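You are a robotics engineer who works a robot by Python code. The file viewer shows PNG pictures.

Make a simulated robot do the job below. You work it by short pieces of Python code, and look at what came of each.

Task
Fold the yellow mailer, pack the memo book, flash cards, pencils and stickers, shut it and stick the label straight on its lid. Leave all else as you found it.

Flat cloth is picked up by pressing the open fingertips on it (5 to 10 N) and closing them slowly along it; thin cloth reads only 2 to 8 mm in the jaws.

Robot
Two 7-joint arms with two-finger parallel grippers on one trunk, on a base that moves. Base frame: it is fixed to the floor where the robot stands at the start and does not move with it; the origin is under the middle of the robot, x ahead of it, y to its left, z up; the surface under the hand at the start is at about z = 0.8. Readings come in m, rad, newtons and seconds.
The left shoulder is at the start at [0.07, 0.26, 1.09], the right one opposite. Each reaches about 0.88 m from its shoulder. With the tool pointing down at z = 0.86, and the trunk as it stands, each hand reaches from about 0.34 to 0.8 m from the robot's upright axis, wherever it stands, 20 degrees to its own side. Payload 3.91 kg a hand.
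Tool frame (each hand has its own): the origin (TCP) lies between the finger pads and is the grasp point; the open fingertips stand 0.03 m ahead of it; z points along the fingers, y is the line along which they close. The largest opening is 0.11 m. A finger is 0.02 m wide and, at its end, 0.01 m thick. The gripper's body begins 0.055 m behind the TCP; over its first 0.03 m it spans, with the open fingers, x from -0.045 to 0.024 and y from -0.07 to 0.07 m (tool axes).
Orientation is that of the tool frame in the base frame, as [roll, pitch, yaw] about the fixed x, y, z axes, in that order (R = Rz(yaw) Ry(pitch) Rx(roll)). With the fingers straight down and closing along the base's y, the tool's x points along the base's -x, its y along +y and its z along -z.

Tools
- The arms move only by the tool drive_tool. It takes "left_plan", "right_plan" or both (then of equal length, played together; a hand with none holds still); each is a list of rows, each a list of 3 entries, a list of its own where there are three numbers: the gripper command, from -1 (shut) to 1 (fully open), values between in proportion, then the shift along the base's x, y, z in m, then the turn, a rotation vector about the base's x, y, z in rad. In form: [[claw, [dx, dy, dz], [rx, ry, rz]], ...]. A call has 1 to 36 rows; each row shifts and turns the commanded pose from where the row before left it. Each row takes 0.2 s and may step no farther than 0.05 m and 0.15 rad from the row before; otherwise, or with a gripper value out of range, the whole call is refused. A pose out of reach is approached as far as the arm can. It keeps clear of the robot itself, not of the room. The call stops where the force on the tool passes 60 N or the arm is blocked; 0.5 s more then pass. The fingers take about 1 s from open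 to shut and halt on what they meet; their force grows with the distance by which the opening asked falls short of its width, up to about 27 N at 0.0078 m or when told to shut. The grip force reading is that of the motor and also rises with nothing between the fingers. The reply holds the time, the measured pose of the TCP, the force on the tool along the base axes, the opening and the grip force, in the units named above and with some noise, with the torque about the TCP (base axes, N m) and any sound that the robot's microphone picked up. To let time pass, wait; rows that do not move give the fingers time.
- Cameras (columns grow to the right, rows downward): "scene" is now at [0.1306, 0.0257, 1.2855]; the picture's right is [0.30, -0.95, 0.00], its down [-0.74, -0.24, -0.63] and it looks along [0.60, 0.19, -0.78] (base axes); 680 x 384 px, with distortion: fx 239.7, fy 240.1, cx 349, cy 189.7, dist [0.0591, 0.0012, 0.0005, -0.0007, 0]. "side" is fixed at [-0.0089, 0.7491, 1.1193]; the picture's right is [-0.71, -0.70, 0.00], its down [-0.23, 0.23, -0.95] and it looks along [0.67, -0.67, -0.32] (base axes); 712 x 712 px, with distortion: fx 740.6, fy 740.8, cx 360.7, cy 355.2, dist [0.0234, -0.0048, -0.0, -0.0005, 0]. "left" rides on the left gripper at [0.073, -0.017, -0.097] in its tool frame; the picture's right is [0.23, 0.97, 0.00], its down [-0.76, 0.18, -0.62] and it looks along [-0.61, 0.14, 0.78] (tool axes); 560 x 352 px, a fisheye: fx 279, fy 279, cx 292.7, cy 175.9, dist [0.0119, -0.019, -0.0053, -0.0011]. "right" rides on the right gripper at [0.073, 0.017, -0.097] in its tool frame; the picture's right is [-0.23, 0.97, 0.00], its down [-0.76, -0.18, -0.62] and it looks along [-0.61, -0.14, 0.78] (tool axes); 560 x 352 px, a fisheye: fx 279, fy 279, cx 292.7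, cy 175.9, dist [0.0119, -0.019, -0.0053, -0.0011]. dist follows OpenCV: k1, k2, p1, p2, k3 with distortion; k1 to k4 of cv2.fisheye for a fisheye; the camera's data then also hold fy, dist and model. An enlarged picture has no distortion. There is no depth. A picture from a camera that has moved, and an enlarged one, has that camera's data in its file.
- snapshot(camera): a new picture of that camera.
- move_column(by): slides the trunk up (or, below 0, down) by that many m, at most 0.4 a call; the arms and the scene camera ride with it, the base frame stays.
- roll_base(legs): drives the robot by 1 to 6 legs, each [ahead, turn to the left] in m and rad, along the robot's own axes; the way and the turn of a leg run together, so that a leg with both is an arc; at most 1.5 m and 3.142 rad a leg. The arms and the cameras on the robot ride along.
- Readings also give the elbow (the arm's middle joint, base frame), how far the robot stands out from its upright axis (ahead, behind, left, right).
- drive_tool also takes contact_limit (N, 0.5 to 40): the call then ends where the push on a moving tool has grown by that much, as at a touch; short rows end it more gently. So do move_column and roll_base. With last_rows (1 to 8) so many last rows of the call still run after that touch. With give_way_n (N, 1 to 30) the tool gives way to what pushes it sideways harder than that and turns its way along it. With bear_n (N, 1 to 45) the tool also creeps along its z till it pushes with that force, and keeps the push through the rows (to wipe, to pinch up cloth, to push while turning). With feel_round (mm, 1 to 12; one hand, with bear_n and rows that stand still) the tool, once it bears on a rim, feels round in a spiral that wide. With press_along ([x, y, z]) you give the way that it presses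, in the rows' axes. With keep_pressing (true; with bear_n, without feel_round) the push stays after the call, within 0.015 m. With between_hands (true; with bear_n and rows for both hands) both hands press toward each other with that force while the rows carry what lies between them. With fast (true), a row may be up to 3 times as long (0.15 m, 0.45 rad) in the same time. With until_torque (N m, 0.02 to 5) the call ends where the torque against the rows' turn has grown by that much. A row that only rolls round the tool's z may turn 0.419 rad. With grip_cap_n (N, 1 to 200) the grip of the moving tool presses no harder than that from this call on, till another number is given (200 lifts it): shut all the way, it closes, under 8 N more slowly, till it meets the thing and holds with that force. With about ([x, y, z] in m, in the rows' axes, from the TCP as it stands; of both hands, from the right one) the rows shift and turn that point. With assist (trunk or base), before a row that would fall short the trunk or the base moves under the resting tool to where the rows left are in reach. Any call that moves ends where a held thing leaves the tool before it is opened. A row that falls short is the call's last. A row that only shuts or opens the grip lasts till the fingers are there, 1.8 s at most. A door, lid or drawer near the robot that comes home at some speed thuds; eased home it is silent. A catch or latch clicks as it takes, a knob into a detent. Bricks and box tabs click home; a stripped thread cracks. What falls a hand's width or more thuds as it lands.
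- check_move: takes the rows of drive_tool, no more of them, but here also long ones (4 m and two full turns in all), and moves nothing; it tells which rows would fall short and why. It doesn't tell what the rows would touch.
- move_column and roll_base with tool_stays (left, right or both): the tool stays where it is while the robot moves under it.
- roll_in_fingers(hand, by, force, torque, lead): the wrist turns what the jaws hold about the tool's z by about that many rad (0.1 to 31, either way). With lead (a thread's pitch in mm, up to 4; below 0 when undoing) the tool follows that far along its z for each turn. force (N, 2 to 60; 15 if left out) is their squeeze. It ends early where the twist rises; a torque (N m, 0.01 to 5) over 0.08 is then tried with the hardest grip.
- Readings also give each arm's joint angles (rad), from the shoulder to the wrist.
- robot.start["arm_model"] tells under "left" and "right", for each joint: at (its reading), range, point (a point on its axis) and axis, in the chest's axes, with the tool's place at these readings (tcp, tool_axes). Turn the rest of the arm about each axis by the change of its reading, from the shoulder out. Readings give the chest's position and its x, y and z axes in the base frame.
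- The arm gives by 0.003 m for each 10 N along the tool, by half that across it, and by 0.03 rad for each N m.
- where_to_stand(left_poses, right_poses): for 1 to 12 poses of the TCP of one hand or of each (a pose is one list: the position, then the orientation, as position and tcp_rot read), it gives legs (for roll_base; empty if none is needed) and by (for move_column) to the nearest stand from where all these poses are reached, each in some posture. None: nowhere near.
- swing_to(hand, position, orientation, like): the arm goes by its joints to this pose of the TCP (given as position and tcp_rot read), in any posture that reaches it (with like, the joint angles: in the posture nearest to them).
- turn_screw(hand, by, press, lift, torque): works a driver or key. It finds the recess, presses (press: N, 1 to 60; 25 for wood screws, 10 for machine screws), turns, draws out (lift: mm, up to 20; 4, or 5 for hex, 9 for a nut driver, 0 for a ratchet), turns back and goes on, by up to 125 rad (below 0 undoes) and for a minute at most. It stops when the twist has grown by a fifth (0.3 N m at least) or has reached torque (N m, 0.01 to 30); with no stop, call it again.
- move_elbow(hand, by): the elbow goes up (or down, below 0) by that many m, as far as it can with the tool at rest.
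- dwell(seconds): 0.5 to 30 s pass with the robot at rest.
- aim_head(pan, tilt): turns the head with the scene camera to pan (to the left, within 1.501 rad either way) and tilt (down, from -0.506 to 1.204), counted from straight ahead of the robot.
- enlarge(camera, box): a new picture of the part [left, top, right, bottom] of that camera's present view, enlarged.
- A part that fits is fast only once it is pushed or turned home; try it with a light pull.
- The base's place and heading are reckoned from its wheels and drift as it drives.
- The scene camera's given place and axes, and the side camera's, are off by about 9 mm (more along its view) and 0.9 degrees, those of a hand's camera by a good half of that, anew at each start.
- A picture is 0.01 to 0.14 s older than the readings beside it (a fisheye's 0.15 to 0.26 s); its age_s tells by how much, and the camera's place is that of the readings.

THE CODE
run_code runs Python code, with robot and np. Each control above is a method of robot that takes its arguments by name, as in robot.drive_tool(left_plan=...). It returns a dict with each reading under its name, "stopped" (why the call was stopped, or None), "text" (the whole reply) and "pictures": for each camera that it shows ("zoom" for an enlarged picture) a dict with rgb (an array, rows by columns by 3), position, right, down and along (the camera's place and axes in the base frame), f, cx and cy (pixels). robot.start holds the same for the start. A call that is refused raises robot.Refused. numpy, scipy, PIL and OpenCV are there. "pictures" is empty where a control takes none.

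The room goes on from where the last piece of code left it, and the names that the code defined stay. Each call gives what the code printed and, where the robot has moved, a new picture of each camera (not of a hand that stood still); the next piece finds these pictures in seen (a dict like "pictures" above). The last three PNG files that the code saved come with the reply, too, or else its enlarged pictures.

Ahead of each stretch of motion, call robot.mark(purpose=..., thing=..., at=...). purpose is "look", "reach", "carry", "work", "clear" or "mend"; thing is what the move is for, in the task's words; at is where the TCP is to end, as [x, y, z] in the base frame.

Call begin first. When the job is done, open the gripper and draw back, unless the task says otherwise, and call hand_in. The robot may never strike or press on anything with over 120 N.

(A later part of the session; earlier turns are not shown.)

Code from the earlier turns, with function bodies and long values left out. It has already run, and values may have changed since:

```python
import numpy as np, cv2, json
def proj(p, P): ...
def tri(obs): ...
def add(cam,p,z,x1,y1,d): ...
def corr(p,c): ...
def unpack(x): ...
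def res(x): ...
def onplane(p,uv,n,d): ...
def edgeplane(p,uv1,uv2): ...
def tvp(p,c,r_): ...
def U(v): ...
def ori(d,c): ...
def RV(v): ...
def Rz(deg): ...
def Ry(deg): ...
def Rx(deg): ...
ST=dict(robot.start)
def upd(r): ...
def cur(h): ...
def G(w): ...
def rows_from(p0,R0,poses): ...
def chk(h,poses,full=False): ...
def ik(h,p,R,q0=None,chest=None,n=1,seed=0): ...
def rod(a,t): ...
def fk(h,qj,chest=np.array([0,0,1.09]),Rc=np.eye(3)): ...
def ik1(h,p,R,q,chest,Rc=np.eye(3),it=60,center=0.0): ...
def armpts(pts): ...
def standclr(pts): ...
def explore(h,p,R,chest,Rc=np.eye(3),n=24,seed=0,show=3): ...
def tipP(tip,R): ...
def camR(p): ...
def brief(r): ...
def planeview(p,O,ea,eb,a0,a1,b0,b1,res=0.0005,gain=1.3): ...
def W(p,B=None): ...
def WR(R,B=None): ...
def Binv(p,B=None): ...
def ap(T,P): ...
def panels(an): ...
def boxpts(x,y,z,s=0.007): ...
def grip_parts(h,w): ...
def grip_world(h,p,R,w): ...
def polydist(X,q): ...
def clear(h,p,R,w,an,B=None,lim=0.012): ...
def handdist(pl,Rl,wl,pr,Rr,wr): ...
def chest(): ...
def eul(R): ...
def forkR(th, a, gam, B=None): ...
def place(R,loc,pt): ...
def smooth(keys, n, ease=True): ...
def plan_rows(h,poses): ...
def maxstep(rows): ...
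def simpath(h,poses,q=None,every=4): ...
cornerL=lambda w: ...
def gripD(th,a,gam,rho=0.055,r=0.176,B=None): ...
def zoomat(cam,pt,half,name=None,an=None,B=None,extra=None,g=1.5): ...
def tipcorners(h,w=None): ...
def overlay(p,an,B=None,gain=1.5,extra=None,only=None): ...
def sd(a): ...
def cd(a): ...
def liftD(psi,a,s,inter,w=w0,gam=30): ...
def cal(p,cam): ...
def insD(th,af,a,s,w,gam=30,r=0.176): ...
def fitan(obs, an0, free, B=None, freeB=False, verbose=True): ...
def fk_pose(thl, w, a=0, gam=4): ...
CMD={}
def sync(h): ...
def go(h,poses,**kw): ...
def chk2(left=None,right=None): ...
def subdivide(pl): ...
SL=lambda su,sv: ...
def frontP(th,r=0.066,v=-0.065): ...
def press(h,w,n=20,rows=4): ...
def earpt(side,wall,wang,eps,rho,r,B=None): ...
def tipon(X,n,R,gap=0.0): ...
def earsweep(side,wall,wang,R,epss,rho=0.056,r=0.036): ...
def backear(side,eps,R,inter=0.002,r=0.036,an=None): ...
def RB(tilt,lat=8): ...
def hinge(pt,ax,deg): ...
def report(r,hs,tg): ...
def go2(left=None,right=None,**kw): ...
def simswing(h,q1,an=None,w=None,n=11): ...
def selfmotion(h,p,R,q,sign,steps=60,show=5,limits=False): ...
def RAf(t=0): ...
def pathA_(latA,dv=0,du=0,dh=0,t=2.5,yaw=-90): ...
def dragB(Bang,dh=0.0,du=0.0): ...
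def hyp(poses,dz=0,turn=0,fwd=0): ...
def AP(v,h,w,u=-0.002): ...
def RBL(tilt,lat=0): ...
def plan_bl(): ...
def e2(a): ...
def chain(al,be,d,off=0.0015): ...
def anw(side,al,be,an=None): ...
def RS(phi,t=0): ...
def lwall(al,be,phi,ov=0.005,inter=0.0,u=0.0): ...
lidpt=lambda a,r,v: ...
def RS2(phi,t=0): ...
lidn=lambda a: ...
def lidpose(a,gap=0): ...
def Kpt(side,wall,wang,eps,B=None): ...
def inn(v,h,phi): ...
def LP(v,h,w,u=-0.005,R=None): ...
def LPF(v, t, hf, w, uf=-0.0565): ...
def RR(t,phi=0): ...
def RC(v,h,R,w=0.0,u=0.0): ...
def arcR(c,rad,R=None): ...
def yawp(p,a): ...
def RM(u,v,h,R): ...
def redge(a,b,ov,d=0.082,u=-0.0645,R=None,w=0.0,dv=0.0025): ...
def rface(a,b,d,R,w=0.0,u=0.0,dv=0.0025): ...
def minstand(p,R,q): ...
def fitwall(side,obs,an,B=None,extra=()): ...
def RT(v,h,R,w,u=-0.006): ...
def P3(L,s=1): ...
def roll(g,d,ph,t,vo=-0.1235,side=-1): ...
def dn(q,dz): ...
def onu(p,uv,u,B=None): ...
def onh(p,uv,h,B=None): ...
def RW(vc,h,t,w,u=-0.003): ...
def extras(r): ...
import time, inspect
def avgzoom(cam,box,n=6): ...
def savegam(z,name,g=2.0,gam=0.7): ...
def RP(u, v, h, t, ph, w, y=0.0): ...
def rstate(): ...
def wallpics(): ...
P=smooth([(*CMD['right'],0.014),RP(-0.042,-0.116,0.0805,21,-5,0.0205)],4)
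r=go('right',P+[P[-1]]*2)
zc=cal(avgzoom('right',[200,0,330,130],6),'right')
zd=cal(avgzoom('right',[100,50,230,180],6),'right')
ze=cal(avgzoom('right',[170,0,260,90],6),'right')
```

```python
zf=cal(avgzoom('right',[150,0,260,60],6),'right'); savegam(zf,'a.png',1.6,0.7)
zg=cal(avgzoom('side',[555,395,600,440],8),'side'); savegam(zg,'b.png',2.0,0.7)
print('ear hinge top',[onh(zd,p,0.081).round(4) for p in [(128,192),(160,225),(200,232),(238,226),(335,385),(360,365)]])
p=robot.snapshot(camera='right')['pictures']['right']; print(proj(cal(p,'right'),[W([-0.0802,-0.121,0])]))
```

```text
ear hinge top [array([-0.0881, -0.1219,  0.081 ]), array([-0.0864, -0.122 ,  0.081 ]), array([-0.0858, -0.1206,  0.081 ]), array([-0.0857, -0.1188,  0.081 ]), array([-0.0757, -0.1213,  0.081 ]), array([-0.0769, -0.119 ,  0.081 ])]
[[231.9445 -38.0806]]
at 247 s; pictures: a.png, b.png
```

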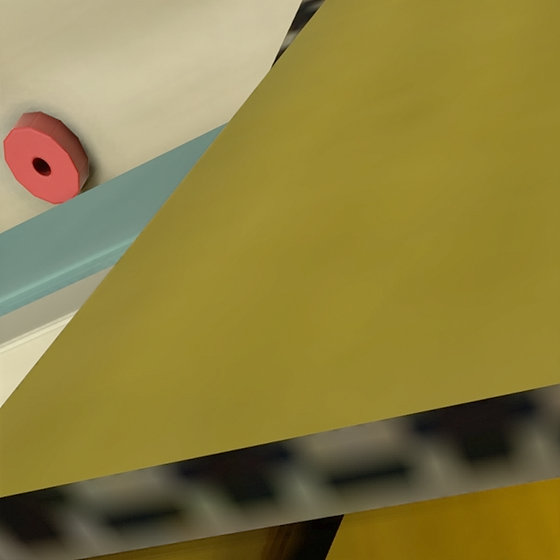

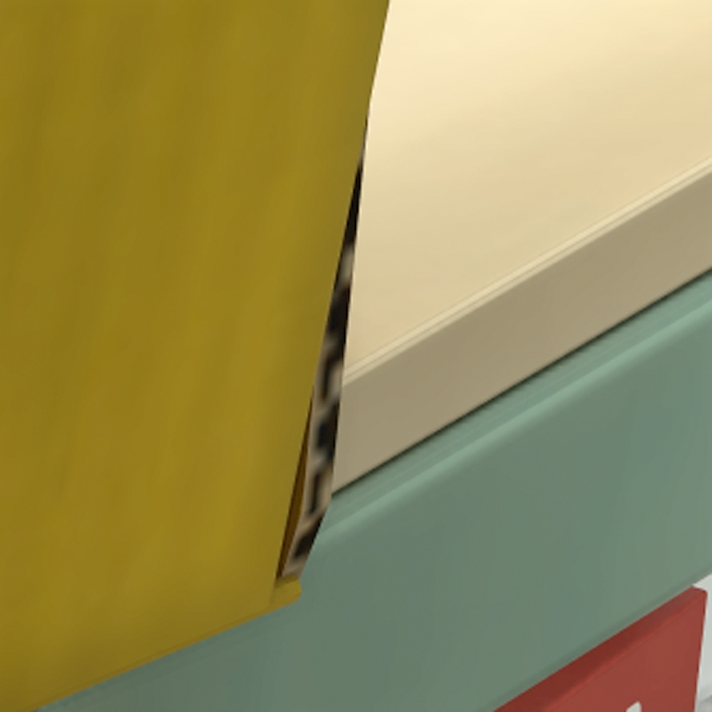

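```python
p0,R0=CMD['right']
r=go('right',[(p0,R0,0.004)]*3,grip_cap_n=10); print(extras(r)); rstate()
def section():
    global zc,zd
    zc=cal(avgzoom('right',[230,20,350,140],6),'right'); savegam(zc,'a.png',2.2,0.7)
    zd=cal(avgzoom('right',[100,50,230,180],6),'right'); savegam(zd,'b.png',2.0,0.7)
    z=avgzoom('side',[448,365,508,425],6); savegam(z,'c.png',3.0,0.6)
section()
```

```text
stopped: None
right [0.3809 0.1355 0.8525] err mm [-1.8 -1.   3.4] rot err [ 0.8  0.2 -0.3] open 0.0149 gf 7.7
   left F [0.06, -0.08, -0.14] T [-0.03, 0.01, 0.0] q [ 1.37  0.29 -2.05  1.35 -1.01 -0.08  0.78] elb [0.28 0.53 1.32] 
   right F [-0.41, -0.25, 7.63] T [0.46, 0.41, 0.04] q [ 0.34  0.04 -1.13  1.4   0.83 -1.51  0.57] elb [ 0.17 -0.1   1.06] 
[('stopped', None), ('clock', 248.1), ('ok', True)]
palm edge [-0.0435 -0.1175  0.0841] tips [[-0.0003, -0.1159, 0.0092], [-0.0002, -0.1059, 0.0085], [-0.0004, -0.1307, 0.0103]]
at 248 s; pictures: scene, right, side, a.png, b.png, c.png
```

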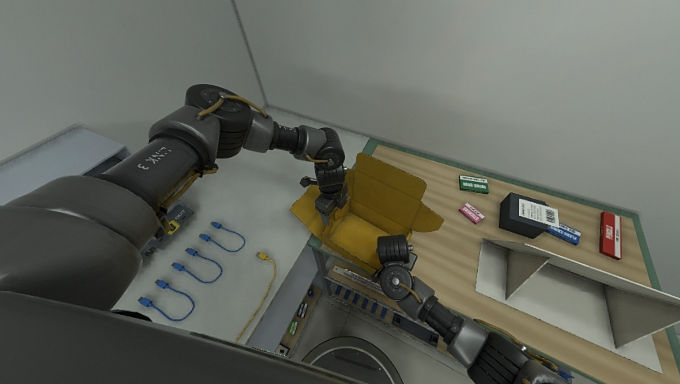

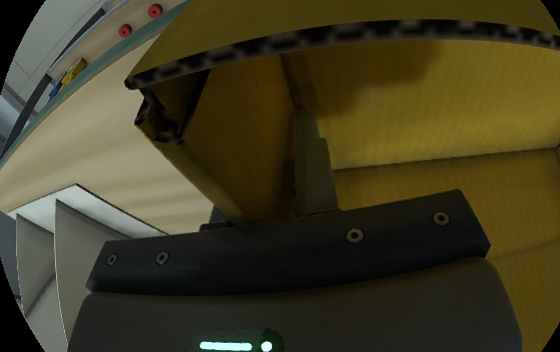

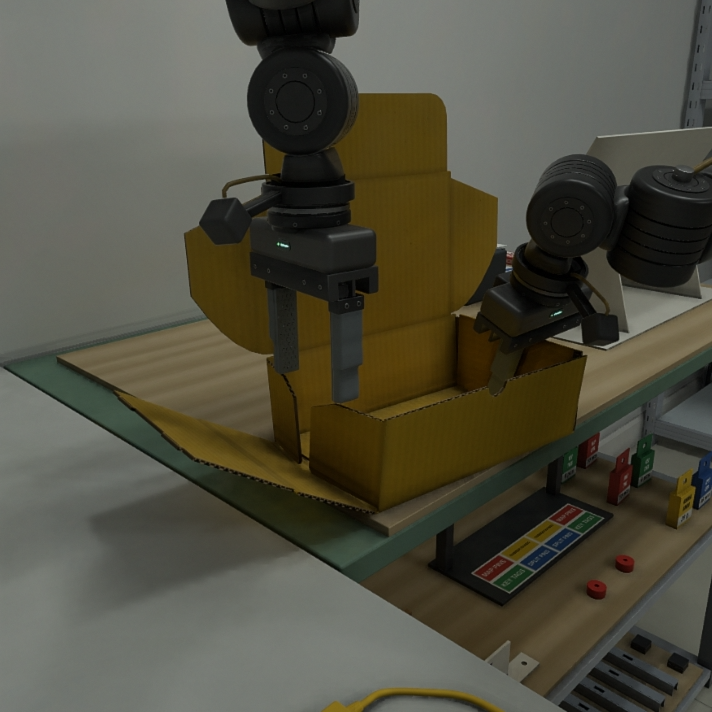

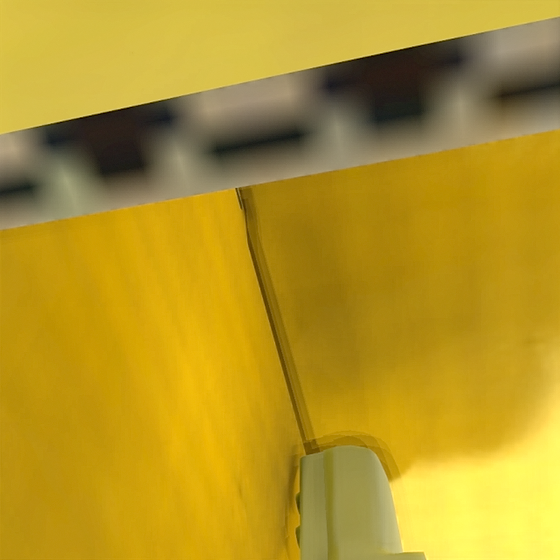

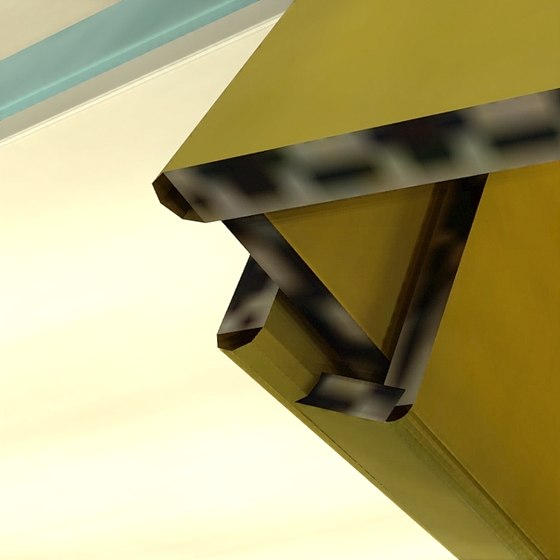

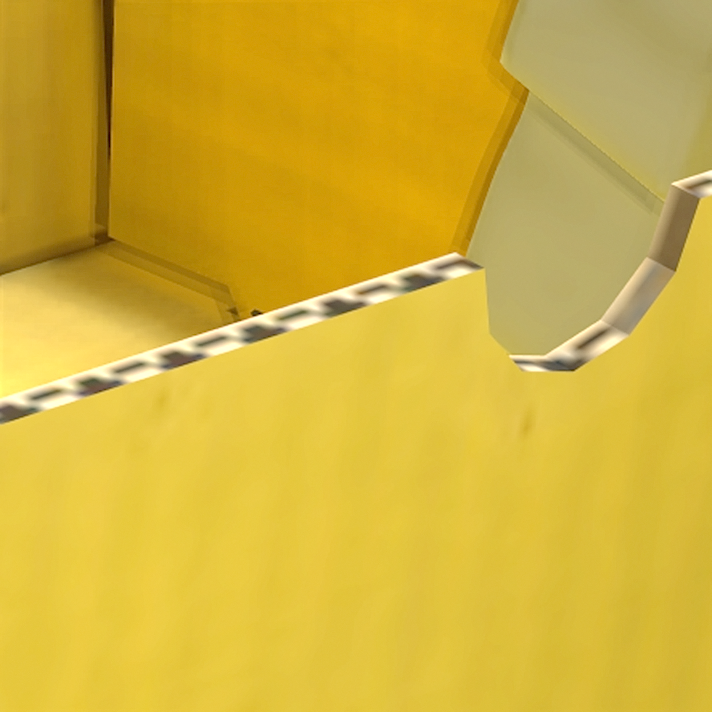

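```python
print('foot',onh(zc,(248,243),0.0037).round(4),onh(zc,(304,455),0.0037).round(4))
print('strip',[onu(zd,p,-0.076)[1:].round(4).tolist() for p in [(299,401),(388,421),(322,372),(406,388)]])
print('   outer',[onu(zd,p,-0.0802)[1:].round(4).tolist() for p in [(218,334),(262,328),(251,255),(279,288)]])
print('   inner',[onu(zd,p,-0.0758)[1:].round(4).tolist() for p in [(412,404),(487,174),(386,384),(452,180)]])
print('ear hinge top',[onh(zd,p,0.081).round(4) for p in [(153,183),(190,218),(224,220),(265,213)]])
z=avgzoom('side',[455,378,479,402],16); savegam(z,'a.png',3.0,0.6)
z=avgzoom('right',[265,45,305,85],12); savegam(z,'b.png',2.4,0.7)
```

```text
foot [-0.0255 -0.1141  0.0037] [ 0.0092 -0.1145  0.0037]
strip [[-0.1228, 0.0841], [-0.1172, 0.0863], [-0.1219, 0.0824], [-0.1167, 0.0843]]
   outer [[-0.1243, 0.0831], [-0.1219, 0.0832], [-0.1243, 0.0777], [-0.1218, 0.0806]]
   inner [[-0.1163, 0.0852], [-0.1151, 0.0682], [-0.1181, 0.0837], [-0.1174, 0.0682]]
ear hinge top [array([-0.0868, -0.1225,  0.081 ]), array([-0.0849, -0.1224,  0.081 ]), array([-0.0845, -0.121 ,  0.081 ]), array([-0.0845, -0.119 ,  0.081 ])]
at 248 s; pictures: a.png, b.png
```

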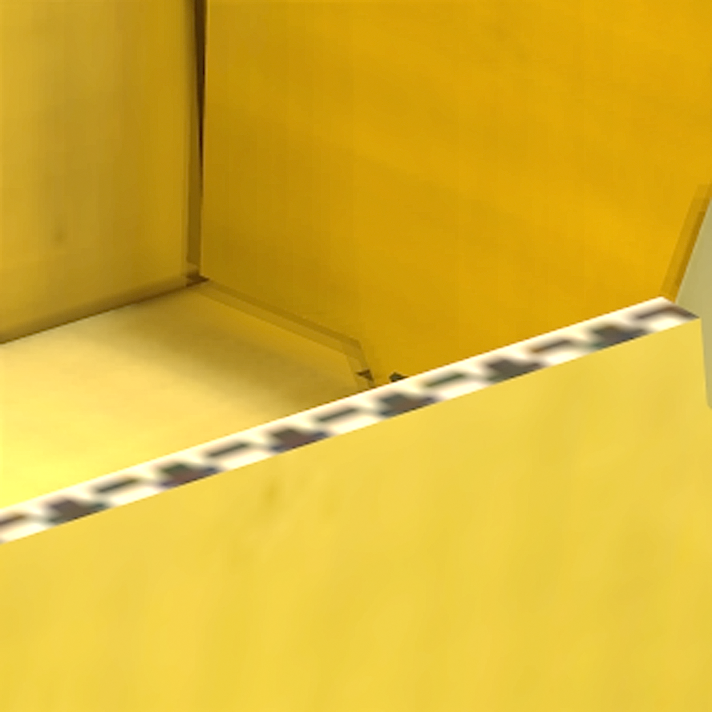

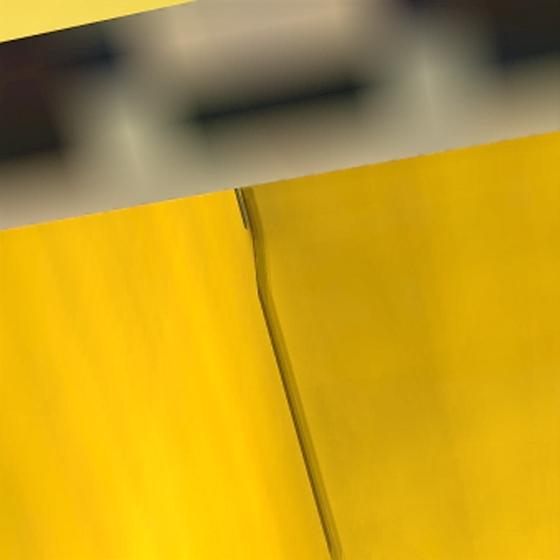

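```python
p0,R0=CMD['right']
r=go('right',[(p0,R0,0.0)]*3,grip_cap_n=20); print(extras(r)); rstate()
def section():
    global zc,zd
    zc=cal(avgzoom('right',[230,20,350,140],6),'right'); savegam(zc,'a.png',2.2,0.7)
    zd=cal(avgzoom('right',[100,50,230,180],6),'right'); savegam(zd,'b.png',2.0,0.7)
    z=avgzoom('side',[455,378,479,402],16); savegam(z,'c.png',3.0,0.6)
section()
```

```text
stopped: None
right [0.3811 0.1357 0.8528] err mm [-1.6 -0.8  3.7] rot err [ 1.7  0.1 -0. ] open 0.0117 gf 16.8
   left F [-0.06, 0.34, 0.15] T [-0.01, -0.01, 0.01] q [ 1.37  0.29 -2.05  1.35 -1.01 -0.08  0.78] elb [0.28 0.53 1.32] 
   right F [-0.02, -1.34, 6.64] T [1.14, 0.05, 0.2] q [ 0.32  0.05 -1.1   1.42  0.82 -1.49  0.56] elb [ 0.17 -0.1   1.06] 
[('stopped', None), ('clock', 249.3), ('ok', True)]
palm edge [-0.0433 -0.1182  0.0845] tips [[-0.0001, -0.1167, 0.0097], [-0.0002, -0.1067, 0.0091], [-0.0001, -0.1284, 0.0104]]
at 249 s; pictures: scene, right, side, a.png, b.png, c.png
```

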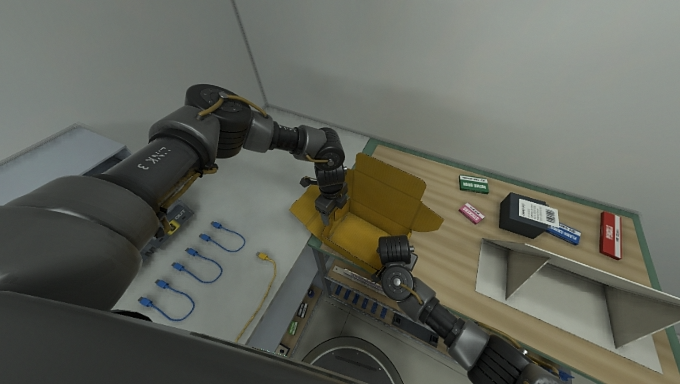

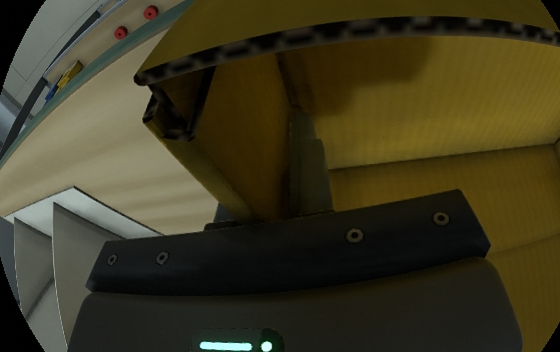

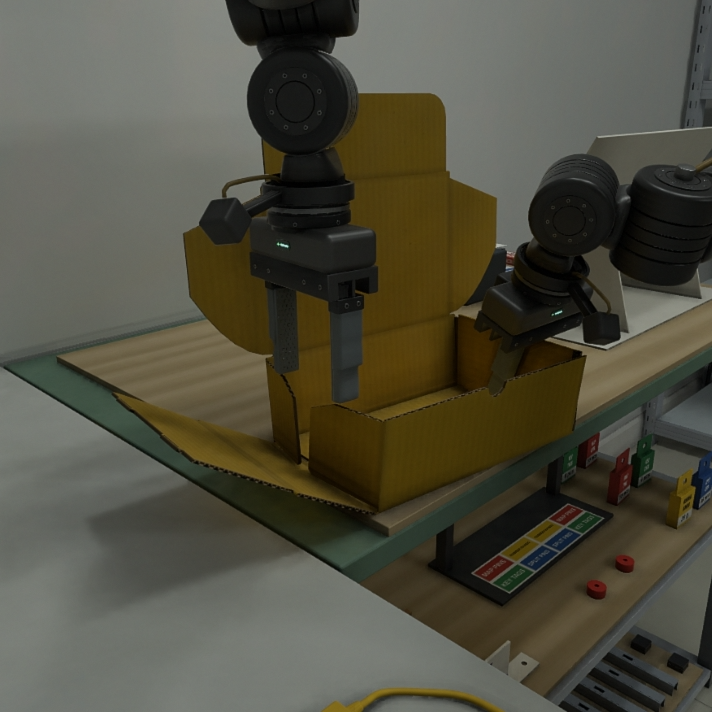

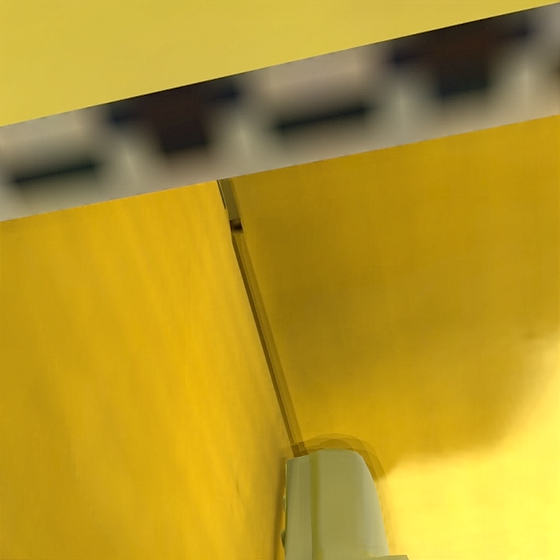

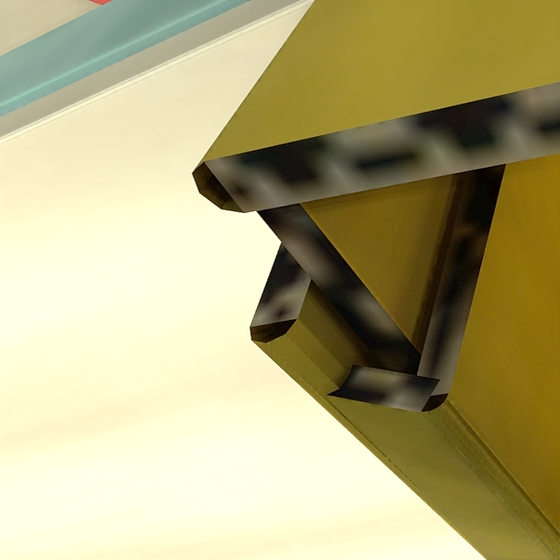

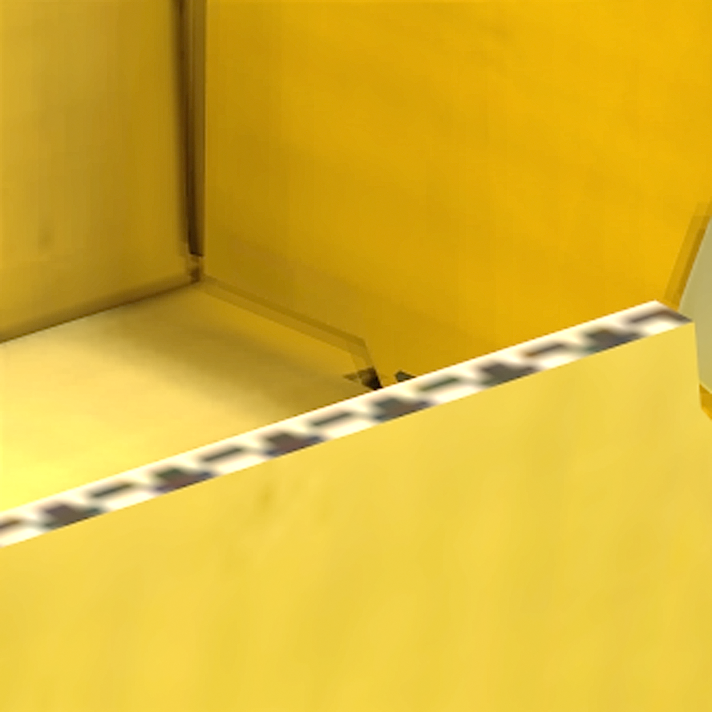

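```python
p0,R0=CMD['right']
r=go('right',[(p0,R0,0.0)]*6,bear_n=42,press_along=[0,0,-1],keep_pressing=True); print(extras(r)); rstate()
section()
```

```text
stopped: None
right [0.3812 0.1358 0.8499] err mm [-1.5 -0.7  0.8] rot err [ 2.2  0.6 -0.4] open 0.0116 gf 16.3
   left F [-0.06, -0.13, -0.06] T [0.0, 0.03, -0.03] q [ 1.37  0.28 -2.05  1.34 -1.01 -0.06  0.77] elb [0.28 0.52 1.32] 
   right F [-1.86, -6.9, 31.65] T [1.09, 0.96, -0.05] q [ 0.3   0.03 -1.05  1.4   0.79 -1.47  0.56] elb [ 0.16 -0.09  1.05] 42
[('stopped', None), ('clock', 250.8), ('ok', False)]
palm edge [-0.0427 -0.1182  0.0821] tips [[-0.0004, -0.1164, 0.0068], [-0.0003, -0.1064, 0.0063], [-0.0005, -0.128, 0.0074]]
at 252 s; pictures: scene, right, side, a.png, b.png, c.png
```

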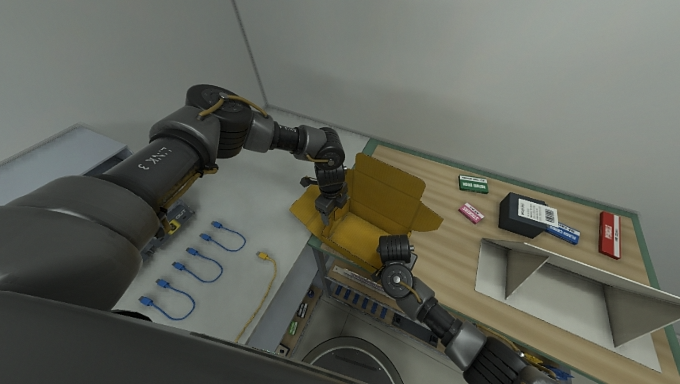

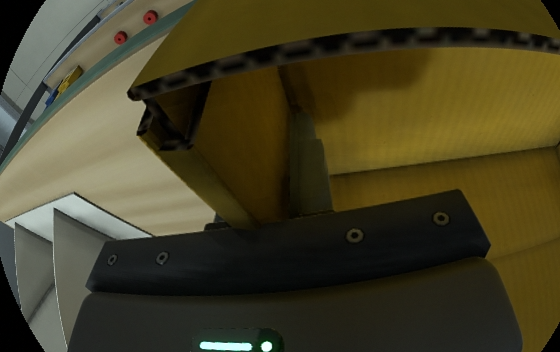

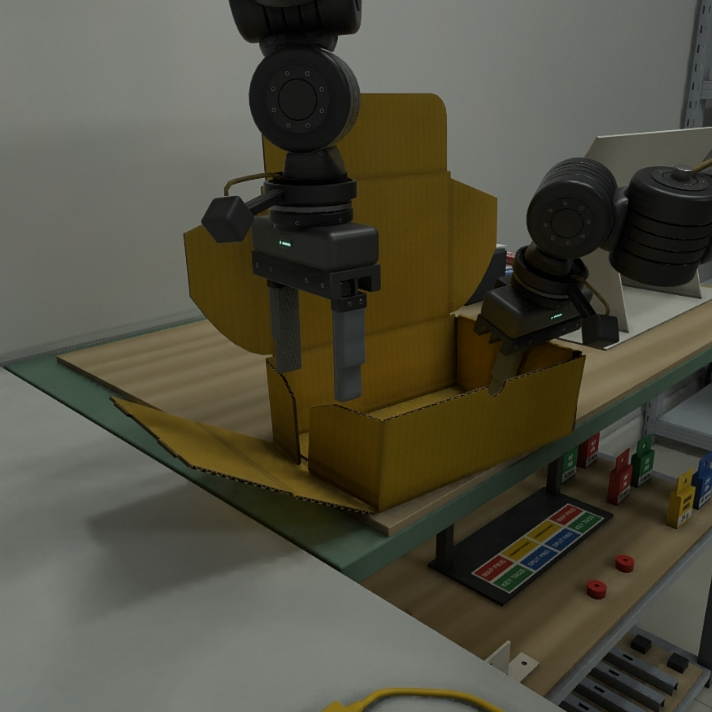

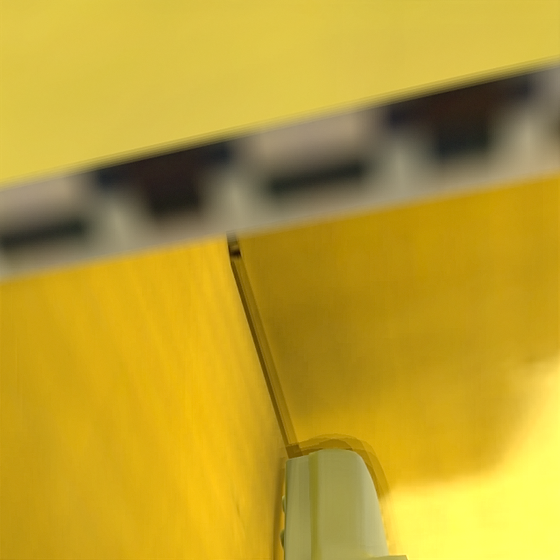

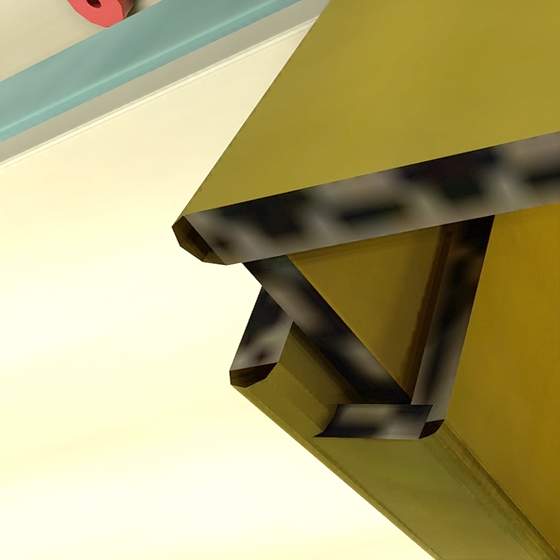

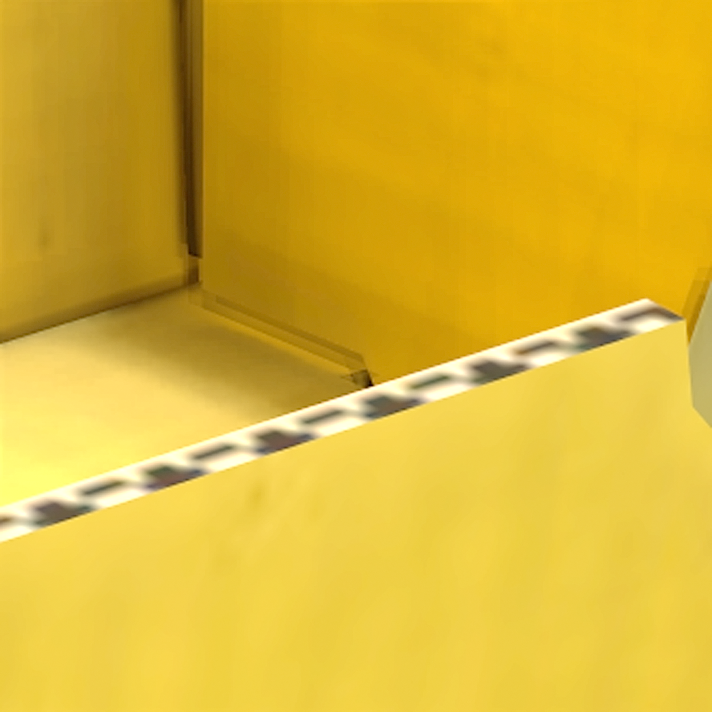

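```python
r=upd(robot.dwell(seconds=1.0)); print(r['text']); rstate()
section()
```

```text
clock: 252.7
left_position: [0.4072, 0.3813, 0.9296]
left_tcp_rot: [-3.133, 0.003, 1.446]
left_ft_force: [0.0, -0.7, -0.7]
left_mean force: [0.14, -0.08, 0.05]
left_ft_torque: [-0.01, -0.01, 0.02]
left_opening: 0.0744
left_gripper_force: 0.0
left_joint angles: [1.368, 0.284, -2.053, 1.346, -1.011, -0.065, 0.771]
left_elbow: [0.2783, 0.5244, 1.3191]
right_position: [0.3806, 0.1353, 0.8488]
right_tcp_rot: [-3.087, 0.344, 3.031]
right_ft_force: [-2.8, -8.6, 40.7]
right_mean force: [-1.9, -8.45, 41.38]
right_still pressing with: 42
right_ft_torque: [1.03, 0.83, -0.12]
right_opening: 0.0116
right_gripper_force: 16.4
right_joint angles: [0.304, 0.026, -1.045, 1.395, 0.787, -1.47, 0.553]
right_elbow: [0.1624, -0.091, 1.0522]
trunk travel left (down, up): [-0.92, 0.02]
robot x, y, heading: [-0.0765, 0.111, 0.186]
stands out: [0.593, 0.284, 0.421, 0.331]
chest position: [-0.083, 0.1102, 1.4092]
chest axes: [[0.9818, 0.1899, 0.0035], [-0.1899, 0.9818, 0.0008], [-0.0033, -0.0014, 1.0]]
head pan, tilt: [0.25, 0.93]
heard: click, click
palm edge [-0.043  -0.1186  0.0812] tips [[-0.0011, -0.117, 0.0057], [-0.001, -0.107, 0.0052], [-0.0012, -0.1286, 0.0063]]
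at 253 s; pictures: scene, side, a.png, b.png, c.png
```

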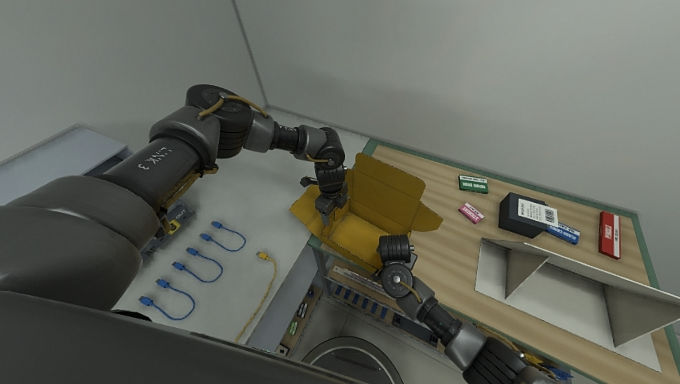

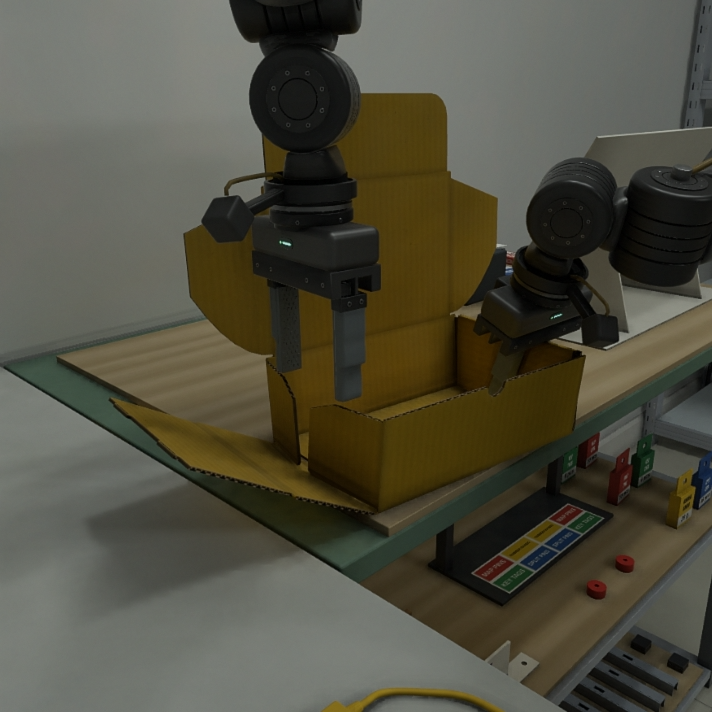

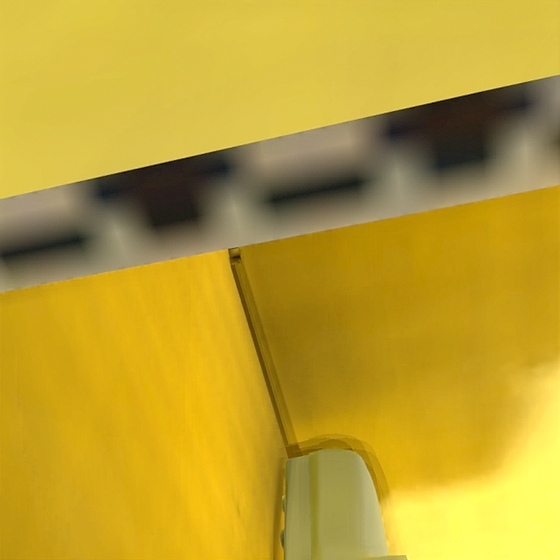

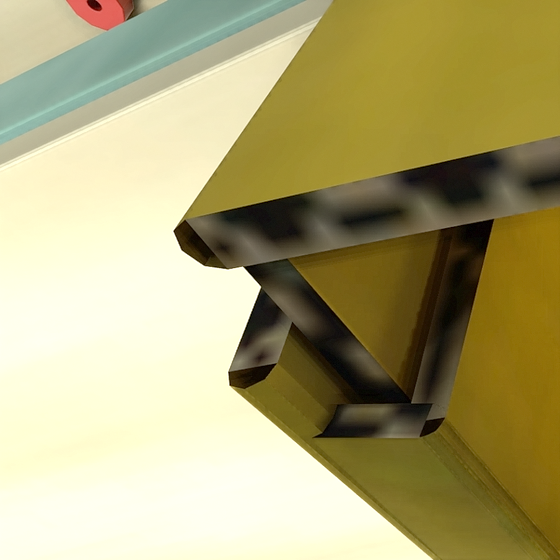

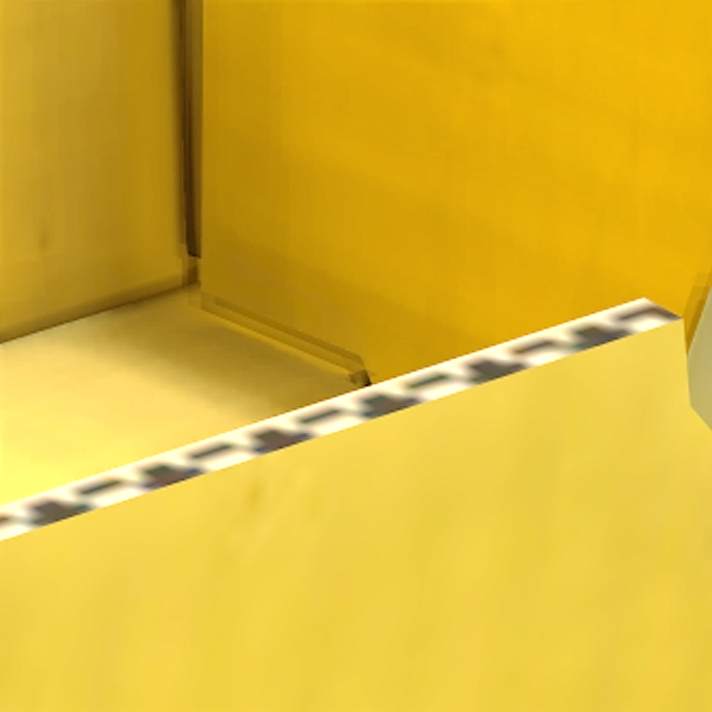

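```python
r=upd(robot.drive_tool(right_plan=[[G(0.022),[0,0,0],[0,0,0]]]*5,bear_n=42,press_along=[0,0,-1],keep_pressing=True)); CMD['right']=None
print(extras(r),r['right_ft_force'],r['right_opening']); rstate()
section()
```

```text
[('stopped', None), ('clock', 254.5)] [-3.6, -8.7, 42.0] 0.0213
palm edge [-0.0432 -0.1188  0.0809] tips [[-0.0024, -0.1129, 0.0045], [-0.0025, -0.1029, 0.0038], [-0.0023, -0.1341, 0.0058]]
at 255 s; pictures: scene, right, side, a.png, b.png, c.png
```

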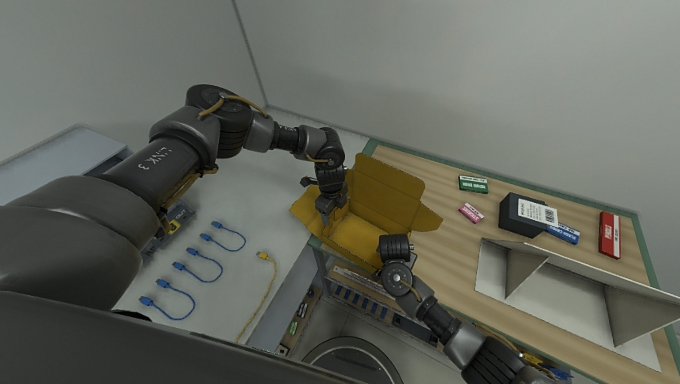

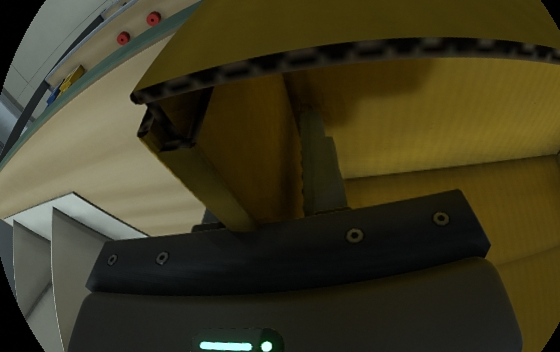

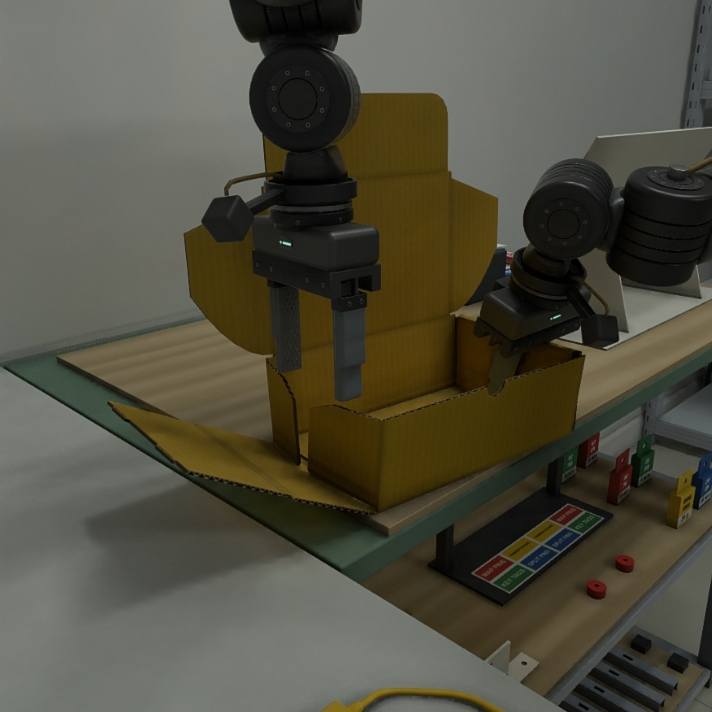

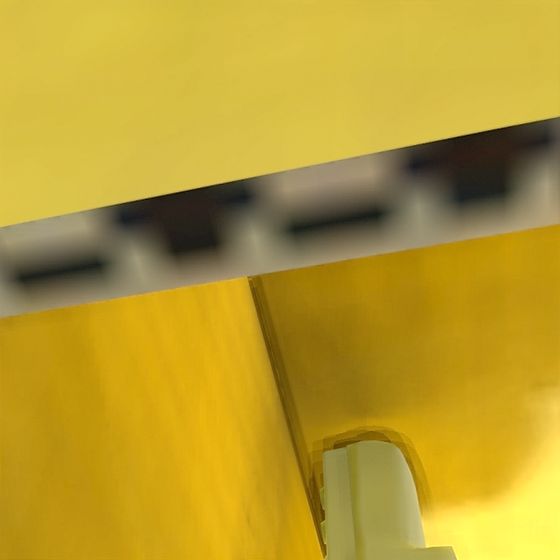

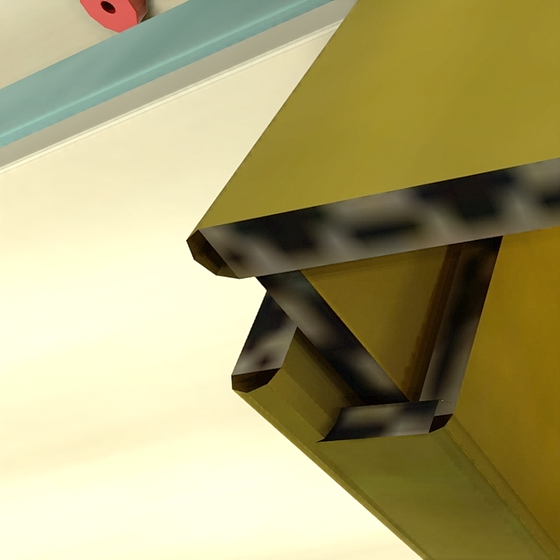

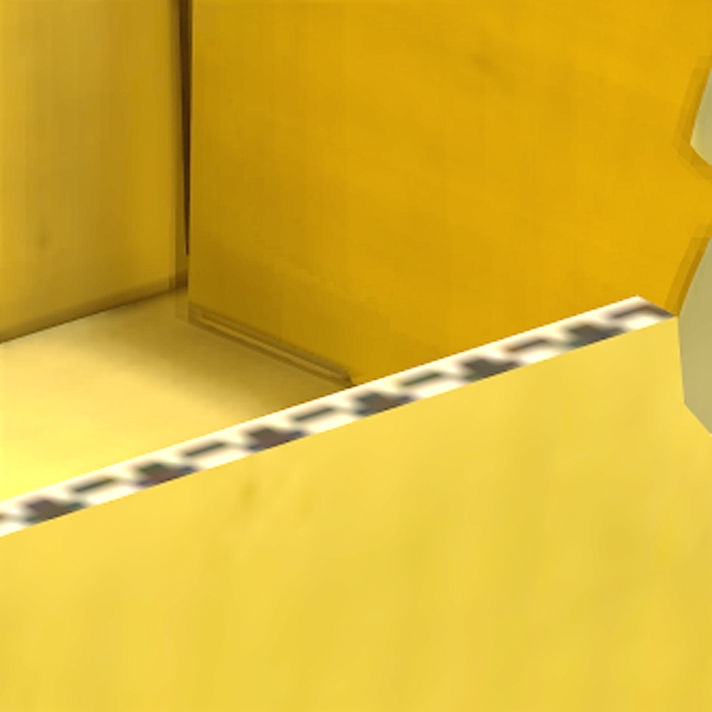

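```python
r=upd(robot.drive_tool(right_plan=[[G(0.0),[0,0,0],[0,0,0]]]*7,bear_n=18,press_along=[0,0,-1],keep_pressing=True,grip_cap_n=16)); CMD['right']=None
print(extras(r),r['right_ft_force'],r['right_ft_torque'],r['right_opening'],r['right_gripper_force']); rstate()
z1=zoomat('side',W([0,0.16,0.04]),150); savegam(z1,'a.png',1.8,0.8)
z2=zoomat('scene',W([0,0.15,0.03]),55); savegam(z2,'b.png',1.5,0.8)
z3=cal(robot.enlarge(camera='left',box=[110,0,460,200])['pictures']['zoom'],'left'); savegam(z3,'c.png',1.6,0.8)
print(cur('left')[0], ST['chest position'])
```

```text
[('stopped', None), ('clock', 256.7)] [-0.7, -2.0, 17.0] [1.06, 1.15, -0.08] 0.012 14.8
palm edge [-0.0441 -0.1175  0.0812] tips [[-0.0028, -0.1159, 0.0054], [-0.0027, -0.1059, 0.0048], [-0.0028, -0.1279, 0.0061]]
[0.4092 0.3822 0.9292] [-0.0814, 0.1101, 1.4098]
at 257 s; pictures: scene, right, side, a.png, b.png, c.png
```

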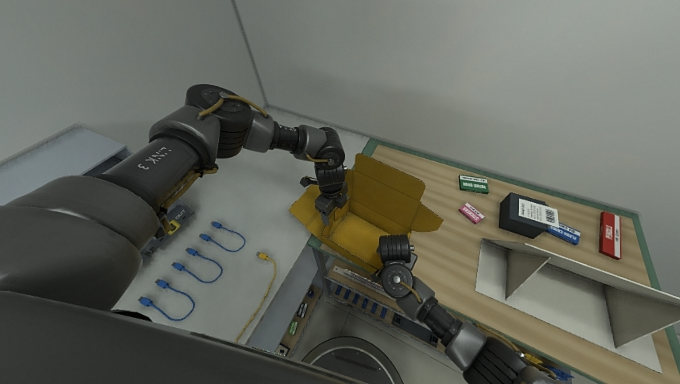

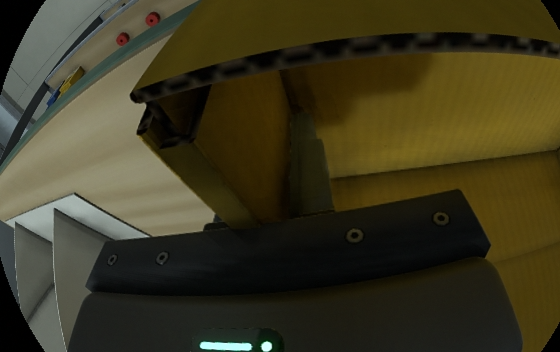

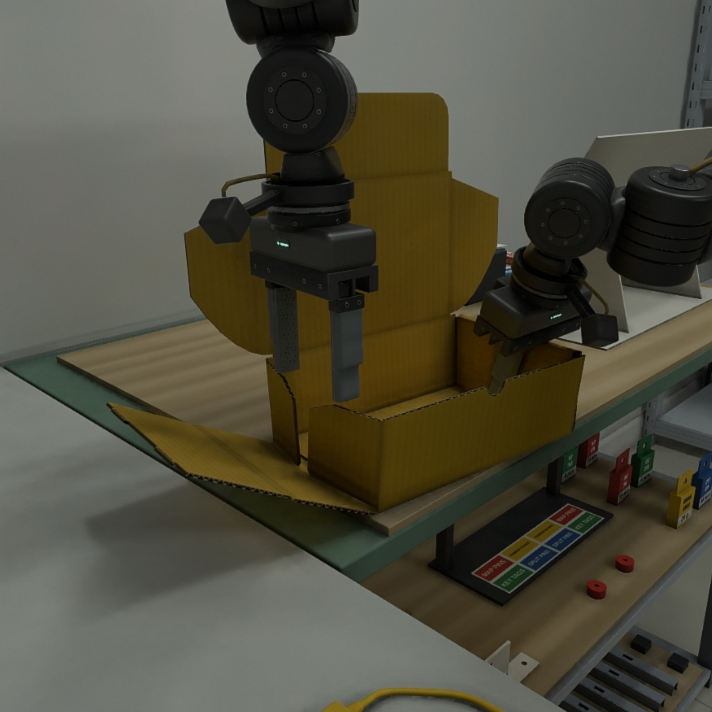

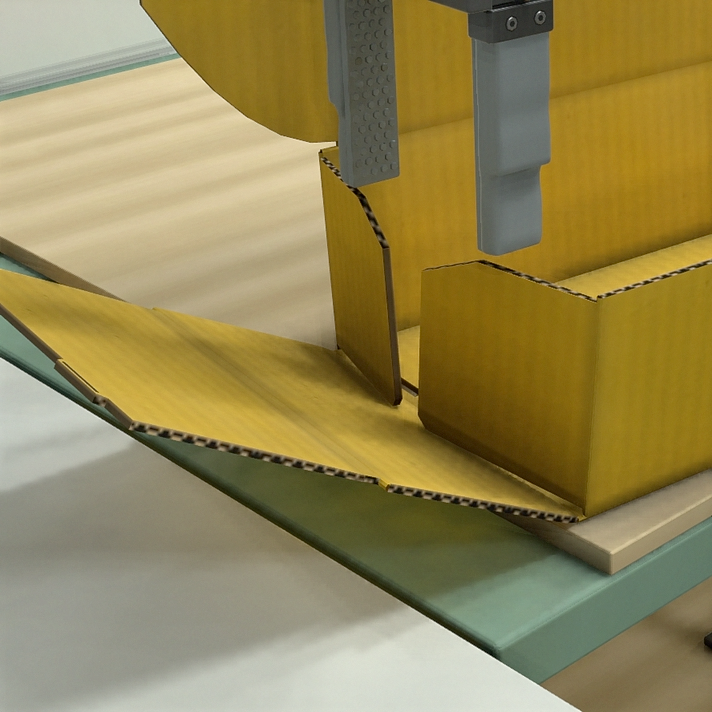

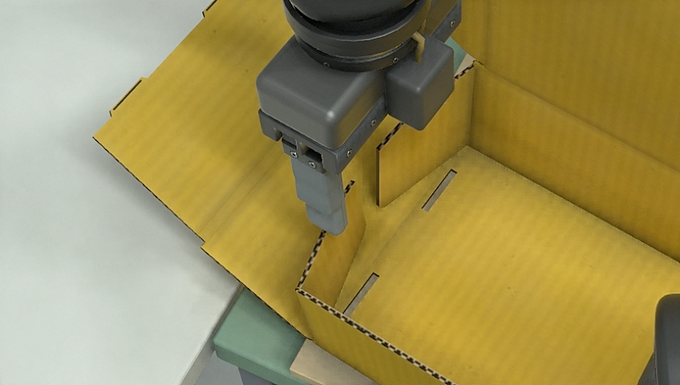

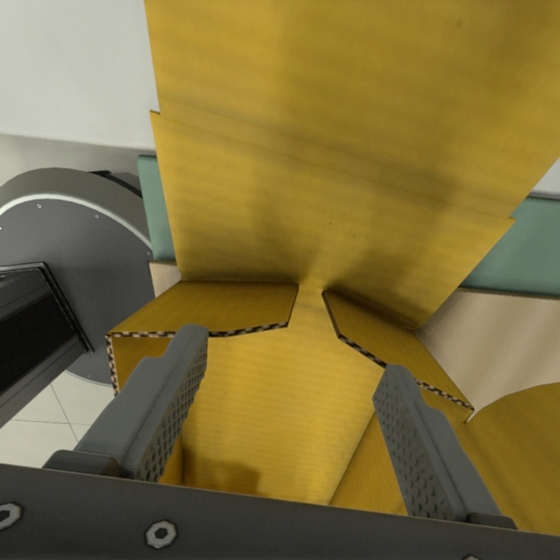

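```python
F={'FLtop':[(z1,(596,299)),(z2,(298,290)),(z3,(106,336))],
'BLtop':[(z1,(321,152)),(z2,(474,63)),(z3,(473,409))],
'oFront':[(z1,(388,487)),(z2,(202,247)),(z3,(150,111))],
'oBack':[(z1,(152,309)),(z3,(514,219))],
'FLfloor':[(z1,(583,516)),(z3,(182,281))],
'BLfloor':[(z1,(338,348)),(z2,(468,146)),(z3,(417,330))],
'iFront':[(z1,(131,426)),(z2,(93,137))],
'eFtip':[(z1,(423,269)),(z2,(352,181)),(z3,(287,326))],
'eBtip':[(z1,(388,247)),(z2,(378,148)),(z3,(339,337))]}
for k,o in F.items():
    t_=tri(o); X=t_[0] if isinstance(t_,tuple) else t_
    print(k,Binv(X).round(4), np.round(t_[1],4) if isinstance(t_,tuple) else '')
print('slots',[onh(z2,p,0).round(4).tolist() for p in [(452,169),(457,173),(422,208),(428,211),(374,273),(380,277)]])
```

```text
FLtop [-0.0831  0.1206  0.0811] [0.0013 0.0015 0.0016]
BLtop [0.0903 0.1169 0.0805] [0.0005 0.0006 0.001 ]
oFront [-0.0753  0.1967  0.0385] [0.001  0.002  0.0015]
oBack [0.0822 0.1956 0.0395] [0.0005 0.0005]
FLfloor [-0.0761  0.1206 -0.0005] [0.0007 0.0007]
BLfloor [ 0.0846  0.1178 -0.0024] [0.0017 0.0015 0.0028]
iFront [-0.0654  0.2722  0.0794] [0.0005 0.0005]
eFtip [-0.009   0.1366  0.0705] [0.0006 0.0011 0.0012]
eBtip [0.0158 0.1358 0.0704] [0.0006 0.0019 0.0015]
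slots [[0.0644, 0.1153, 0.0], [0.0636, 0.1112, 0.0], [0.0315, 0.1163, 0.0], [0.0317, 0.1121, 0.0], [-0.0201, 0.1168, 0.0], [-0.0204, 0.1124, 0.0]]
at 257 s; pictures: none, as the robot has not moved
```

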